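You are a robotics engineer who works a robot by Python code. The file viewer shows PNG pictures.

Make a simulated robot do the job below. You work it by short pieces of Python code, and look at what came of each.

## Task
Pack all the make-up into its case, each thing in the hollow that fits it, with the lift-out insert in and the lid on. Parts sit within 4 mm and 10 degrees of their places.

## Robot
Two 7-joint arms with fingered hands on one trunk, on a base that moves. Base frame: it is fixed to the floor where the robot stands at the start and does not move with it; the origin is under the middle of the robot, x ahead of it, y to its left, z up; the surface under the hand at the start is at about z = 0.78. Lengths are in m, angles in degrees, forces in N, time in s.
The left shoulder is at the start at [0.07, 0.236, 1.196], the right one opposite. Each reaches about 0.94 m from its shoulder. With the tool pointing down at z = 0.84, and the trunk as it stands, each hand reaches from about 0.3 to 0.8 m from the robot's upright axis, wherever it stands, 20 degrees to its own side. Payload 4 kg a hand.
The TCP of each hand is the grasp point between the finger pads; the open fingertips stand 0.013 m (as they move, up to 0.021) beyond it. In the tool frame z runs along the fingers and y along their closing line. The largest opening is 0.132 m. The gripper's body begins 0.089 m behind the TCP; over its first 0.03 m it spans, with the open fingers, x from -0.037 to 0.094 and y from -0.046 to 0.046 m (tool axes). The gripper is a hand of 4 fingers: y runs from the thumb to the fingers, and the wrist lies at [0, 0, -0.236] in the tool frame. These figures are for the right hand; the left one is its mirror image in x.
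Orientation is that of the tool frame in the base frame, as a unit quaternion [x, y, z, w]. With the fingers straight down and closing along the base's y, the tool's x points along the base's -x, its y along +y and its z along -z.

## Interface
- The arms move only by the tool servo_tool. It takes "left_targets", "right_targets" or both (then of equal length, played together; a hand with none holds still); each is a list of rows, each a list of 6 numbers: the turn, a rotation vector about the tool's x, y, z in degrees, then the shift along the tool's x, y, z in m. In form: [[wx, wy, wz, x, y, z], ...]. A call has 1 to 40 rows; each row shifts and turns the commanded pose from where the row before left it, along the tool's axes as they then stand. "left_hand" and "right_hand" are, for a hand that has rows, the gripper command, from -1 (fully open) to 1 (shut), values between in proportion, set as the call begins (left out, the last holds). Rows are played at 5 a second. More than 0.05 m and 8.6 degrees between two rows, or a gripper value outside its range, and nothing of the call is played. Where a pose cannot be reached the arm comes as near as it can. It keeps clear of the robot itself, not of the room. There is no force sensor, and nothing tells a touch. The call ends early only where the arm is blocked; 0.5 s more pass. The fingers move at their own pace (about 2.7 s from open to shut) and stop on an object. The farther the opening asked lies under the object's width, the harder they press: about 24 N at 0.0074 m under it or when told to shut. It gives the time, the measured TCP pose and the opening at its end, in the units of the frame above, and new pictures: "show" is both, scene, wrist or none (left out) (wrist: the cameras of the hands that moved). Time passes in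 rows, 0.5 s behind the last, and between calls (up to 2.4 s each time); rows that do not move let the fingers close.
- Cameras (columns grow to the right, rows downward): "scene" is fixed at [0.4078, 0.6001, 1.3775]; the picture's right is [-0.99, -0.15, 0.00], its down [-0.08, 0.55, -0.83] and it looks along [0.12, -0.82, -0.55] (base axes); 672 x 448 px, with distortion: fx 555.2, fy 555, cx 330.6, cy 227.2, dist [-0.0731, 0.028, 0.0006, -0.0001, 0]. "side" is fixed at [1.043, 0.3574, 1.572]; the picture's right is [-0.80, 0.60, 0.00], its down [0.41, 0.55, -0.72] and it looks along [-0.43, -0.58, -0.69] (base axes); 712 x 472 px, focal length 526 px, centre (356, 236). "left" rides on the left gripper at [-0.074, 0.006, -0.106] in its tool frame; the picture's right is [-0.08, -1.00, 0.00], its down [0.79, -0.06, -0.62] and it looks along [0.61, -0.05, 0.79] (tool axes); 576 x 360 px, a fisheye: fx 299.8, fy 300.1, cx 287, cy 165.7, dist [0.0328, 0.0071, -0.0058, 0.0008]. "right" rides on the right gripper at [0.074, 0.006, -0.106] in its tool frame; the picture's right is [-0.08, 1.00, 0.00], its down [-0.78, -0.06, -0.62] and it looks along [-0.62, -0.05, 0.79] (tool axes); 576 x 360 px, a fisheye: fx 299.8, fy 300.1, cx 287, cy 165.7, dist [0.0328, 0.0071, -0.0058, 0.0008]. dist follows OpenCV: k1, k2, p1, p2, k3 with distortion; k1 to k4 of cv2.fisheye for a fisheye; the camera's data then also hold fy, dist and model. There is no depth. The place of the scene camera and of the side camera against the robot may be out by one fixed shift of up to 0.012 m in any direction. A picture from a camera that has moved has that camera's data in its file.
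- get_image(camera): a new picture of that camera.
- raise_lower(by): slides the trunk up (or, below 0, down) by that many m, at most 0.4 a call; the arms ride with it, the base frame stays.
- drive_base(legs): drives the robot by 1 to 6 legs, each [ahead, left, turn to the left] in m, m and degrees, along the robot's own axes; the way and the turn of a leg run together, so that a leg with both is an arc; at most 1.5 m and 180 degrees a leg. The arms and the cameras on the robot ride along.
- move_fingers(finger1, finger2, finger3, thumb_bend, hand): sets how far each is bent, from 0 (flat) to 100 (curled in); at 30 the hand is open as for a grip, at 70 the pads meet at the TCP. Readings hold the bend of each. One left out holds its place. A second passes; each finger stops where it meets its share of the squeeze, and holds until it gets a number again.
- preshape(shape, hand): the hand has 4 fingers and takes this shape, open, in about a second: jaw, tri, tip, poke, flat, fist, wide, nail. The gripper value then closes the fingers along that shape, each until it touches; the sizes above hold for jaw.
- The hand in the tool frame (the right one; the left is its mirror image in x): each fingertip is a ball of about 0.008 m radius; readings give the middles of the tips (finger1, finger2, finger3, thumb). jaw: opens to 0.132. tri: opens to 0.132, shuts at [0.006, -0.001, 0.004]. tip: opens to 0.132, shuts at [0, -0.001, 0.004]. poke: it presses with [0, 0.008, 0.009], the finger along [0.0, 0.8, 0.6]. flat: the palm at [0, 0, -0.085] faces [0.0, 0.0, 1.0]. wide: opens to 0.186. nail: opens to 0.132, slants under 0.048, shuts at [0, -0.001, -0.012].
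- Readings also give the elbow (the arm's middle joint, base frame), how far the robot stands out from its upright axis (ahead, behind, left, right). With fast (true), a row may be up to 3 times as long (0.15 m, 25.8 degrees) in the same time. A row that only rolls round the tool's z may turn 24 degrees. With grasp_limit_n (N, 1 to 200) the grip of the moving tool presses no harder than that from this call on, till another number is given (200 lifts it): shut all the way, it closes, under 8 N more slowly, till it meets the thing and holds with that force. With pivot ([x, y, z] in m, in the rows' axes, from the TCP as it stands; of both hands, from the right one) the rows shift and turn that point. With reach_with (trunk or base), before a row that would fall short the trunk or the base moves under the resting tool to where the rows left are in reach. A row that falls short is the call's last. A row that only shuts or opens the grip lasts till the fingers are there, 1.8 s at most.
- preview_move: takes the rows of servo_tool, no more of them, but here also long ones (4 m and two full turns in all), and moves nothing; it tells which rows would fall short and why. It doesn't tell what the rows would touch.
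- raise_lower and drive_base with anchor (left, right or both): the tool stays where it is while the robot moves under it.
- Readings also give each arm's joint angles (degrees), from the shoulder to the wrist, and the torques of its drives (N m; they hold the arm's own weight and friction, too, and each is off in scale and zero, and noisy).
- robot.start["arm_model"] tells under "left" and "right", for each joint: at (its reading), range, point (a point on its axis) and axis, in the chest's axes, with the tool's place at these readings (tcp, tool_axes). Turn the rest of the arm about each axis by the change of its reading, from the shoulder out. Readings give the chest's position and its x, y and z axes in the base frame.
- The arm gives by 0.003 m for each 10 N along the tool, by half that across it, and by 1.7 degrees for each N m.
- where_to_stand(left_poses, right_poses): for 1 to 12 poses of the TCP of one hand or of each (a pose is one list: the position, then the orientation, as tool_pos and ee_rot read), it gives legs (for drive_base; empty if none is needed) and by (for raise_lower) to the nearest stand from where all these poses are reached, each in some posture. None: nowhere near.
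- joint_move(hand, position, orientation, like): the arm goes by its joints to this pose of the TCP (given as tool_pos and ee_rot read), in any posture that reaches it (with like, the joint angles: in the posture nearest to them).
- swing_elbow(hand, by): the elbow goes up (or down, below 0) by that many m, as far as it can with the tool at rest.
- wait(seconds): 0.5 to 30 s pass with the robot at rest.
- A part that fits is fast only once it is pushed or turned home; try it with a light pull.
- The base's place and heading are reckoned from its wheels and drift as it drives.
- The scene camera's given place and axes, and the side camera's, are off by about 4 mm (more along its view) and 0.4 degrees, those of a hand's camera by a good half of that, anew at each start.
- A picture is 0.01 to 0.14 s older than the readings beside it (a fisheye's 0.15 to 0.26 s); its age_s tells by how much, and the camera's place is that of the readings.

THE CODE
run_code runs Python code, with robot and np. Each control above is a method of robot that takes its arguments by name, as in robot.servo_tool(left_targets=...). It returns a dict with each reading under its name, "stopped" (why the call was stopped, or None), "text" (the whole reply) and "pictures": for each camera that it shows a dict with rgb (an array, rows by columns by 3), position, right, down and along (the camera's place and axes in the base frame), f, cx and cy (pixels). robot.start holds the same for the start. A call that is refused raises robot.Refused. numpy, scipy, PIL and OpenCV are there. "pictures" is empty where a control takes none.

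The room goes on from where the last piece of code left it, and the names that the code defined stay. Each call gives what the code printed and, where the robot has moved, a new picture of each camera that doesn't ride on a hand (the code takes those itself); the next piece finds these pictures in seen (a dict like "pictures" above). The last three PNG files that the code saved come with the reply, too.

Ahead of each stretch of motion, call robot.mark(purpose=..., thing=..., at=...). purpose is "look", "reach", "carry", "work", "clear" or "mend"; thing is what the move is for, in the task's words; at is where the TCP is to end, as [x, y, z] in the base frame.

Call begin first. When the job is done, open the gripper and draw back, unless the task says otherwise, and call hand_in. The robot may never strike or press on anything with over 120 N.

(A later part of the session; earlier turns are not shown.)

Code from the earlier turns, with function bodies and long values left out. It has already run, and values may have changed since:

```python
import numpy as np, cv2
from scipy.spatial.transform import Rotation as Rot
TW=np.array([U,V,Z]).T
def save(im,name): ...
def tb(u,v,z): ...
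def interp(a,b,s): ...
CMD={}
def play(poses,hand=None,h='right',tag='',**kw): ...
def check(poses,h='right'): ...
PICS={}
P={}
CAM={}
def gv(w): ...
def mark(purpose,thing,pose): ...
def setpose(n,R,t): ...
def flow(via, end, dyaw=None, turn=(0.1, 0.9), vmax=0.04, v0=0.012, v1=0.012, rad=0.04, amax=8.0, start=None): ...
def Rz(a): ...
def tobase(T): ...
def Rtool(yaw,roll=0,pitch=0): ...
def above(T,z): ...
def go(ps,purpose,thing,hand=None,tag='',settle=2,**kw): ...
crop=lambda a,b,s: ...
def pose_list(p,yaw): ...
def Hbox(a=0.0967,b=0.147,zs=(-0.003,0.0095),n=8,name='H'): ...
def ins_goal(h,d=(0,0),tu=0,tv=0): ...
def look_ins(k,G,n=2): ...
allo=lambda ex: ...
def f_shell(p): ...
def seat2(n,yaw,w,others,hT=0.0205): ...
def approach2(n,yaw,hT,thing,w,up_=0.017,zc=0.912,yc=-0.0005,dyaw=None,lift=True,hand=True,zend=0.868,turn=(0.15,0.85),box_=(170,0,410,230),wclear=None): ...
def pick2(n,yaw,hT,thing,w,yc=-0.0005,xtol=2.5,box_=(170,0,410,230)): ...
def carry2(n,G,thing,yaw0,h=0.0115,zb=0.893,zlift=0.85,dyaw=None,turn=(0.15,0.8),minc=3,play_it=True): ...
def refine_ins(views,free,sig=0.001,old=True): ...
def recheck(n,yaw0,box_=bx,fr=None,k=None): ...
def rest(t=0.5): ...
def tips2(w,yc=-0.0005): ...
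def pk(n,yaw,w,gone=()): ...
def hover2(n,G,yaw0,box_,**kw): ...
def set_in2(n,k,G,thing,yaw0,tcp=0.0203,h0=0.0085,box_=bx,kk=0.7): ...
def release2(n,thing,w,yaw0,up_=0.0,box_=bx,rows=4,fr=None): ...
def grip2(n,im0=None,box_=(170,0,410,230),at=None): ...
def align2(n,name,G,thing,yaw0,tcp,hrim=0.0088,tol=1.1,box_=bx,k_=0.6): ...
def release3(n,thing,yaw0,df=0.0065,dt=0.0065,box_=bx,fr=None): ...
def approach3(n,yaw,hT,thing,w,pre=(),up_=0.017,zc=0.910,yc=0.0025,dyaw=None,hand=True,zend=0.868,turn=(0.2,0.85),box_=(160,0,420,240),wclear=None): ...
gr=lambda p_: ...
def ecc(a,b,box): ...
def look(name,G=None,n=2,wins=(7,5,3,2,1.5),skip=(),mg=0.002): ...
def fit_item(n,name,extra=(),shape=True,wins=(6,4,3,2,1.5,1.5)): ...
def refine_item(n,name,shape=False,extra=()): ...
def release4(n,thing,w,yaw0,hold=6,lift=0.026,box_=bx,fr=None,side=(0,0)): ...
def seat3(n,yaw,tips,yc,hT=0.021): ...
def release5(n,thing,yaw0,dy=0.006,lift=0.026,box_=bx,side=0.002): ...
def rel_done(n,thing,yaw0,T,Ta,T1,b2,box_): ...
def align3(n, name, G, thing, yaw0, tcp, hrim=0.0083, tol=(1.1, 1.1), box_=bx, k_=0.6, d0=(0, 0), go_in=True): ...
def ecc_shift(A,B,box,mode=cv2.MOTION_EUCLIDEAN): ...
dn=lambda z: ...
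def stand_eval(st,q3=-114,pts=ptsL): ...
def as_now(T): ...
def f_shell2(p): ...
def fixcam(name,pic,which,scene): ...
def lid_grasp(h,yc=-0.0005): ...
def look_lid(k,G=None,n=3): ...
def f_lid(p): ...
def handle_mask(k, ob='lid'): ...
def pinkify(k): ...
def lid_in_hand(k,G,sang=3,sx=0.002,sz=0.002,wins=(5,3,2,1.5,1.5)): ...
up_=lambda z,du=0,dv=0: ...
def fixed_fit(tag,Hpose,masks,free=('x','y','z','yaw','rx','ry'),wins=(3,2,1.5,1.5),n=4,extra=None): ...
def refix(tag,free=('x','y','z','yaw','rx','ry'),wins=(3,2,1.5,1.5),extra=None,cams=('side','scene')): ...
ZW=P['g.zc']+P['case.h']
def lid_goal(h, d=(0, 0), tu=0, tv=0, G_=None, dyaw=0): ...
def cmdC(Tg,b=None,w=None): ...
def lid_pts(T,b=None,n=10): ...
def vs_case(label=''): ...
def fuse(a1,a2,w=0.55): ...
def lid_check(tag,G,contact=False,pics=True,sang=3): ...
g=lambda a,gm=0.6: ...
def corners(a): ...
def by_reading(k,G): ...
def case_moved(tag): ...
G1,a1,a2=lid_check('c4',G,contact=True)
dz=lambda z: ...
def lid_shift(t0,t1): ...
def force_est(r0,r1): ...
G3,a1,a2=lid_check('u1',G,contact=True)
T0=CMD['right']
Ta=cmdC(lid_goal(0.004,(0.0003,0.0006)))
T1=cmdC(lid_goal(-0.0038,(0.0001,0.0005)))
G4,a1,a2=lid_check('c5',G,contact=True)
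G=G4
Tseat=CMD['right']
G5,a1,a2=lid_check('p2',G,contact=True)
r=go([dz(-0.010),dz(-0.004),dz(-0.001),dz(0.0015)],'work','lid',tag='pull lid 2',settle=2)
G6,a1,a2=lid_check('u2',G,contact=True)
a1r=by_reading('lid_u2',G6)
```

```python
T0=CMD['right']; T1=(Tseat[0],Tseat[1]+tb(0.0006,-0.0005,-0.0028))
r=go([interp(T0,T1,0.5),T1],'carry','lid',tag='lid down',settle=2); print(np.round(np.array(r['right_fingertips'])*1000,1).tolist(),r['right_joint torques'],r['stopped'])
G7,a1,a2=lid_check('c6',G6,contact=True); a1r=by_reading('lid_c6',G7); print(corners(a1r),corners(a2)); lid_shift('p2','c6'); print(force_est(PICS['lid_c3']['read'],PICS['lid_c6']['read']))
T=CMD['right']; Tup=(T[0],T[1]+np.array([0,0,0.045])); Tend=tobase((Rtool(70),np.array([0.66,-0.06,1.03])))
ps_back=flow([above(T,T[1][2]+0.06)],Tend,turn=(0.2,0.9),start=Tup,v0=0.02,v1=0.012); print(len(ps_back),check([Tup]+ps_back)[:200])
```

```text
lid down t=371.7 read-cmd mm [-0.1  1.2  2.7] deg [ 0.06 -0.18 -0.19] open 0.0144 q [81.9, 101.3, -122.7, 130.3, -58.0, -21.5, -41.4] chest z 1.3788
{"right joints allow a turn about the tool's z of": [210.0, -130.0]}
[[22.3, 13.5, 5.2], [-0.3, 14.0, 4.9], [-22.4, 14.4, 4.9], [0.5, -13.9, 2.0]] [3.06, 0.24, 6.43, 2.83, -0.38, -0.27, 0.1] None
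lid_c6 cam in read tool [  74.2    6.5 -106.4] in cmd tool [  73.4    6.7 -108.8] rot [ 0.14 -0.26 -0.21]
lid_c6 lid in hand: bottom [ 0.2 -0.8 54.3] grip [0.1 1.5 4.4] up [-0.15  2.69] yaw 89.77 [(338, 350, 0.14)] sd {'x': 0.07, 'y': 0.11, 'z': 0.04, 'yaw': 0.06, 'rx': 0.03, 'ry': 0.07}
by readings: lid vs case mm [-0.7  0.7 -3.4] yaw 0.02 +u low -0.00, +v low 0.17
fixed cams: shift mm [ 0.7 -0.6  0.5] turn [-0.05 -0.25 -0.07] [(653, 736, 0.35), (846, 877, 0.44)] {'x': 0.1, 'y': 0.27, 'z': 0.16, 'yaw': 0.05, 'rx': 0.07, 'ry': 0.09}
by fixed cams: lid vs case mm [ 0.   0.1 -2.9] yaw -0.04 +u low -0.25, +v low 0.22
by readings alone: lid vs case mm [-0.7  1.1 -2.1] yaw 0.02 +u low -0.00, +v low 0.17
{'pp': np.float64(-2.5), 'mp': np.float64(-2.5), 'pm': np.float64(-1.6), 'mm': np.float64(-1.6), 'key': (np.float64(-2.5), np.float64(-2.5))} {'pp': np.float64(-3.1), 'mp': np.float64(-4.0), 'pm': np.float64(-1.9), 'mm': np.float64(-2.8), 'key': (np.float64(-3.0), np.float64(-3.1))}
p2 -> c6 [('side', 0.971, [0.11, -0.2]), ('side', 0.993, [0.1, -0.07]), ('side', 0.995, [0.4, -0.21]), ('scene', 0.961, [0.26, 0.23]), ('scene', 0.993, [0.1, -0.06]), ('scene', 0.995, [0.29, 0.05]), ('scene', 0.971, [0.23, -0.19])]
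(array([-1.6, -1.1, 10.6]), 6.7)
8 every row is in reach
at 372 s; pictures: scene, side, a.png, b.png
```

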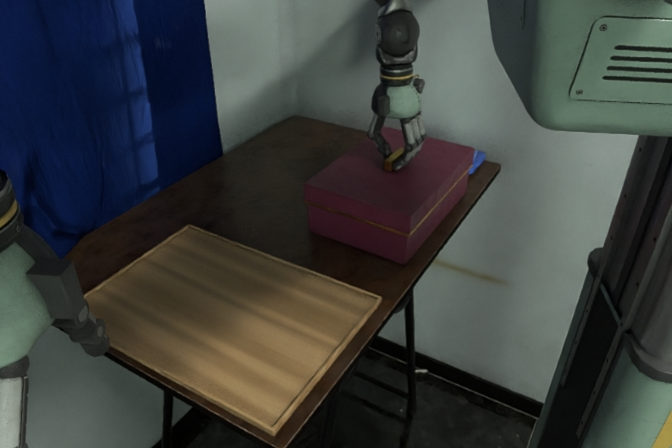

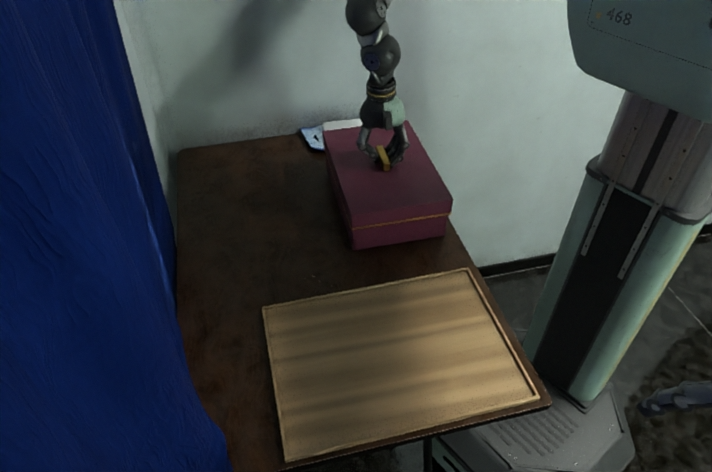

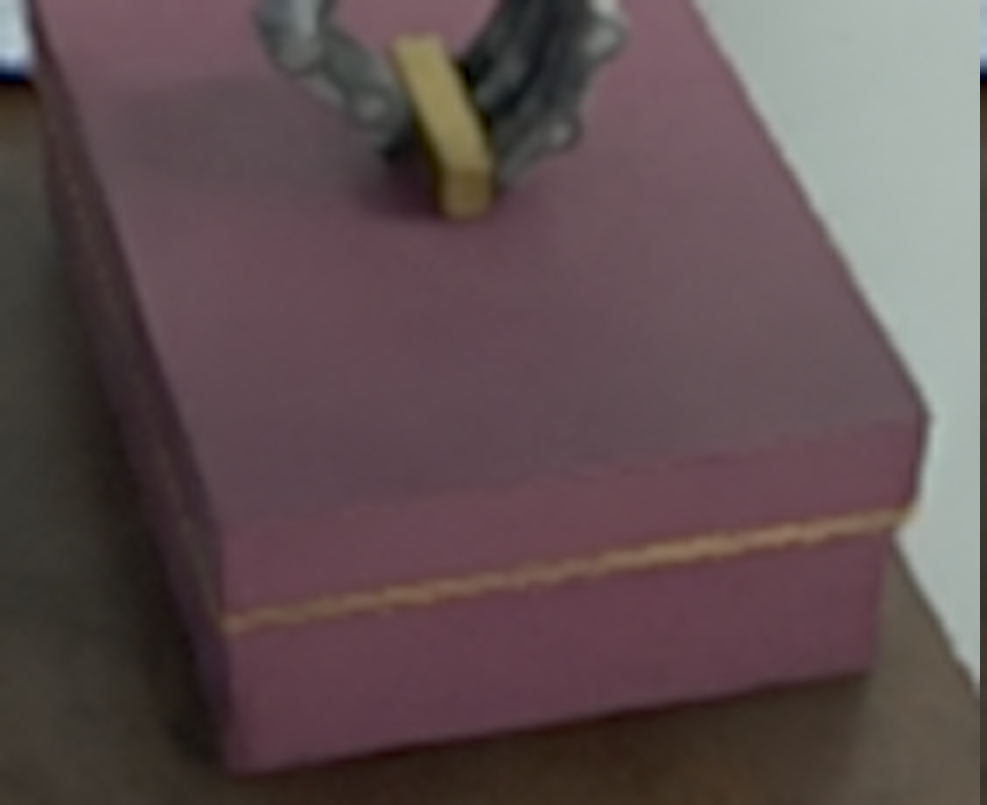

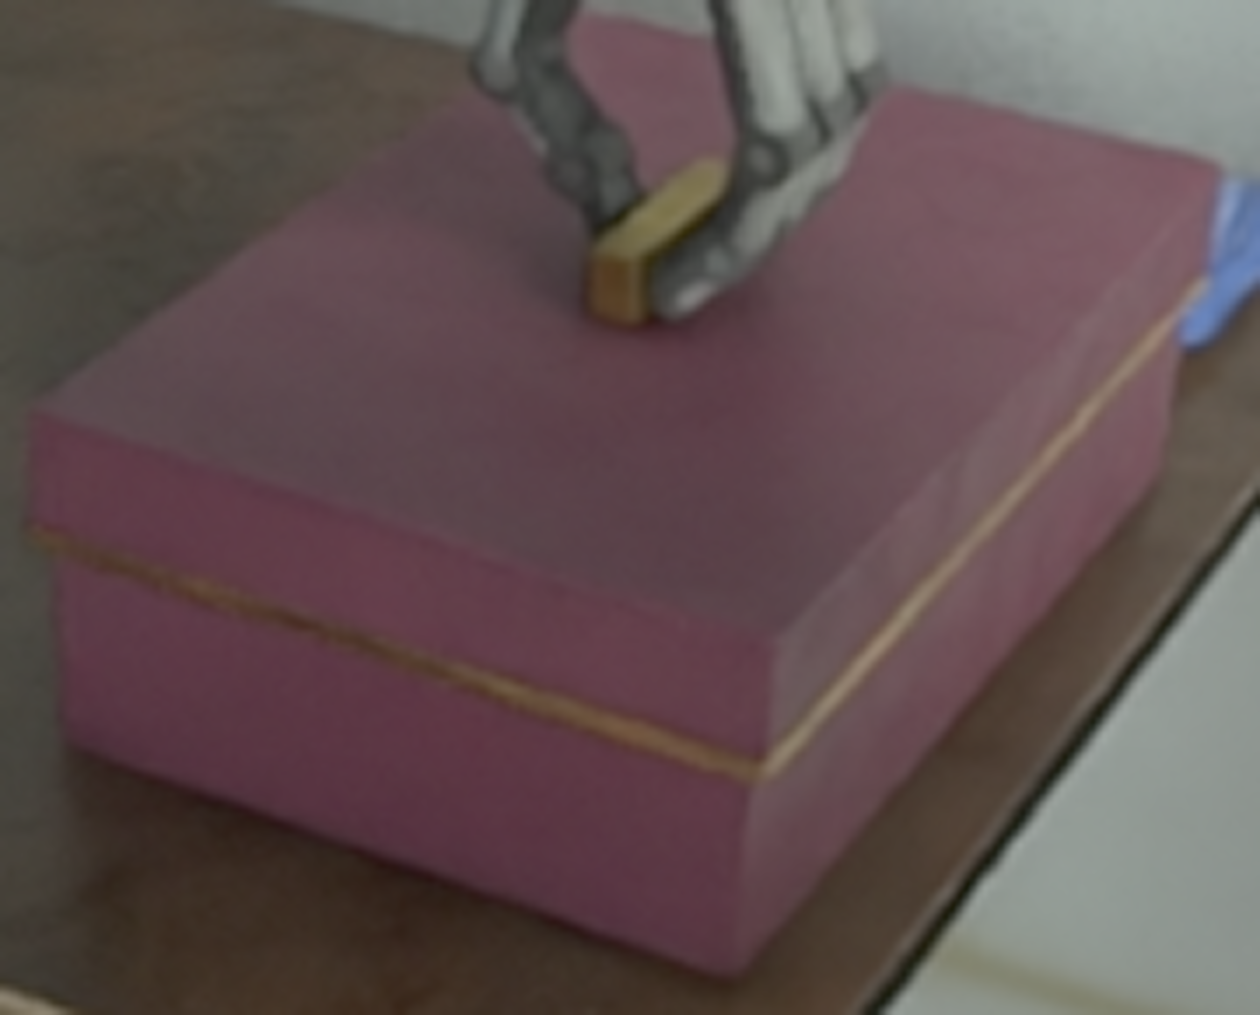

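```python
T=CMD['right']; uz=lambda z:(T[0],T[1]+np.array([0,0,z]))
Tend=tobase((Rtool(70),np.array([0.66,-0.05,1.04])))
mark('clear','lid',Tend)
r=play([uz(0.0015)]*5+[uz(0.005),uz(0.016),uz(0.032)],hand=gv(0.036),tag='release lid'); print(np.round(np.array(r['right_fingertips'])*1000,1).tolist(),r['stopped'])
if r['stopped'] is None and r['right_opening']>0.028:
    ps_back=flow([above(T,T[1][2]+0.062)],Tend,turn=(0.2,0.9),v0=0.018,v1=0.012,vmax=0.03)
    r=go(ps_back,'clear','lid',hand=-1.0,tag='back',settle=3); print(r['right_opening'],np.round(np.array(r['right_tool_pos'])@TW,3),np.round(np.array(r['right_elbow'])@TW,3),r['stopped'])
MK=dict(side=[(290,0,400,128)],scene=[(300,0,390,140)])
Rg=Rz(P['case.yaw']+180); setpose('H',Rg,np.array([P['case.x'],P['case.y'],ZW-0.0029])) if True else None
fixed_fit('end',None,MK); a2=vs_case('end, by fixed cams:'); lid_shift('c6','end'); case_moved('end')
save(g(crop(CAM['side_end']['rgbf'],(290,100,470,260),6),0.6),'a.png'); save(g(crop(CAM['scene_end']['rgbf'],(295,115,495,275),6),0.6),'b.png')
```

```text
release lid t=373.8 read-cmd mm [ 0.5 -0.3 -1.2] deg [ 0.06 -0.18 -0.19] open 0.0356 q [82.8, 104.6, -117.1, 134.0, -64.8, -19.4, -39.0] chest z 1.3787
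{"right joints allow a turn about the tool's z of": [210.0, -130.0]}
[[23.3, 25.8, 6.0], [-0.3, 26.1, 4.8], [-22.5, 25.8, 5.5], [0.0, -27.4, 3.9]] None
back t=376.4 read-cmd mm [ 0.4 -1.1  0.3] deg [-0.01 -0.26 -0.09] open 0.1314 q [96.2, 77.9, -103.0, 130.2, -83.5, -3.7, 7.8] chest z 1.3842
{"right joints allow a turn about the tool's z of": [160.0, -180.0]}
0.1314 [ 0.66  -0.051  1.04 ] [ 0.573 -0.319  1.388] None
fixed cams: shift mm [ 0.2 -0.2  0. ] turn [-0.31 -0.41  0.05] [(763, 819, 0.36), (949, 958, 0.38)] {'x': 0.09, 'y': 0.23, 'z': 0.13, 'yaw': 0.04, 'rx': 0.05, 'ry': 0.08}
end, by fixed cams: lid vs case mm [ 0.2 -0.2 -2.9] yaw 0.05 +u low -0.41, +v low 0.30
c6 -> end [('side', 0.995, [-0.01, 0.02]), ('side', 0.998, [0.04, -0.02]), ('side', 1.0, [-0.07, 0.01]), ('scene', 0.979, [-0.02, -0.11]), ('scene', 0.998, [-0.01, -0.02]), ('scene', 0.999, [-0.01, -0.02]), ('scene', 0.879, [-0.26, -0.17])]
side [(0.988, array([-0.64,  0.18])), (0.996, array([-0.12,  0.01]))]
scene [(0.995, array([0.05, 0.01])), (0.994, array([-0.08,  0.15])), (0.955, array([-0.26,  0.36]))]
at 376 s; pictures: scene, side, a.png, b.png
```

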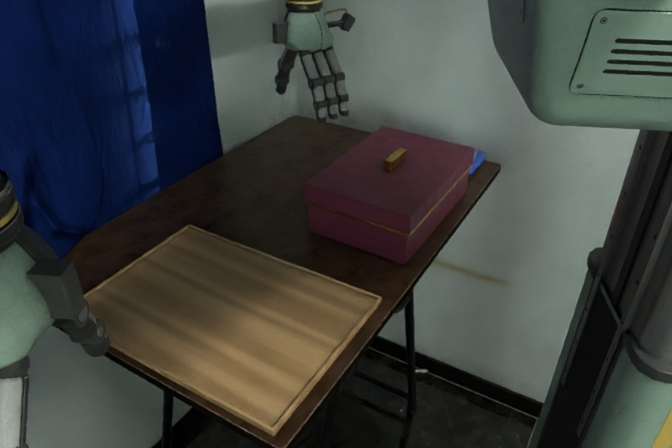

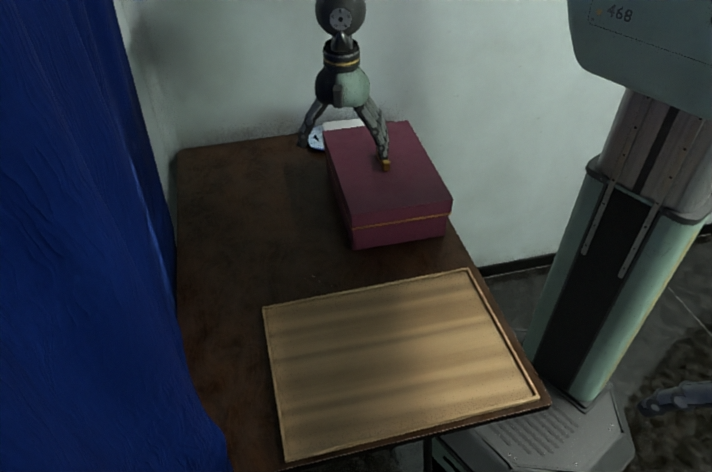

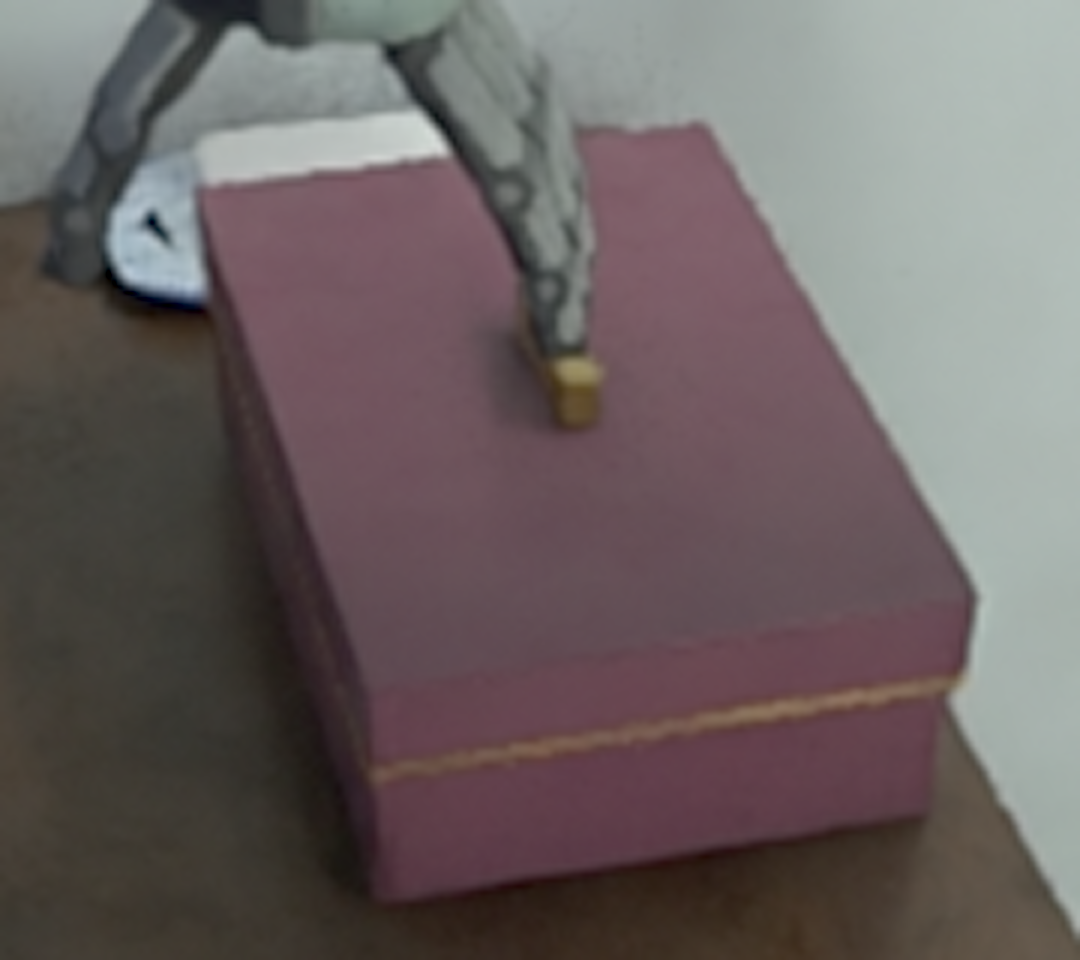

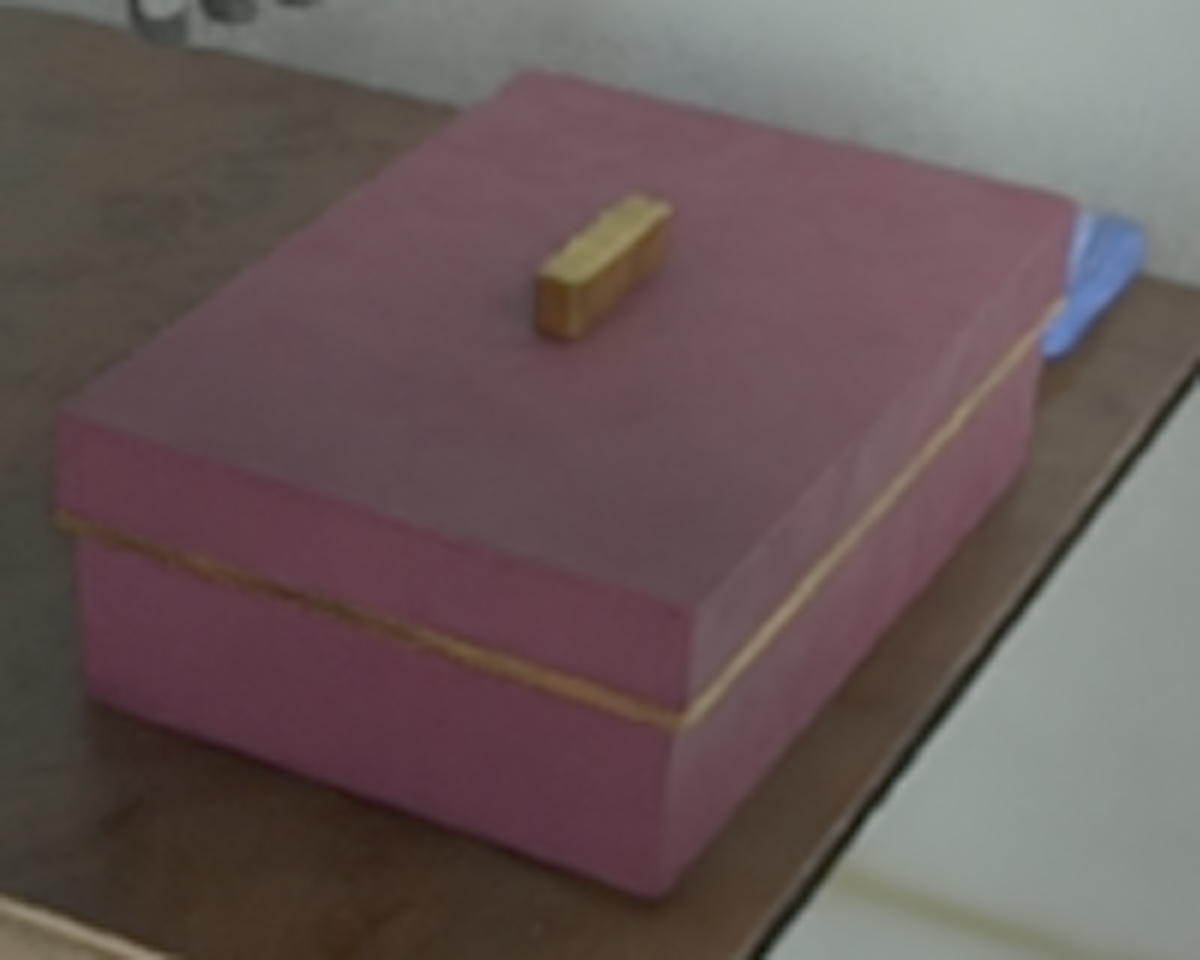

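Request:
hand_in()

```text
Handed in.
```

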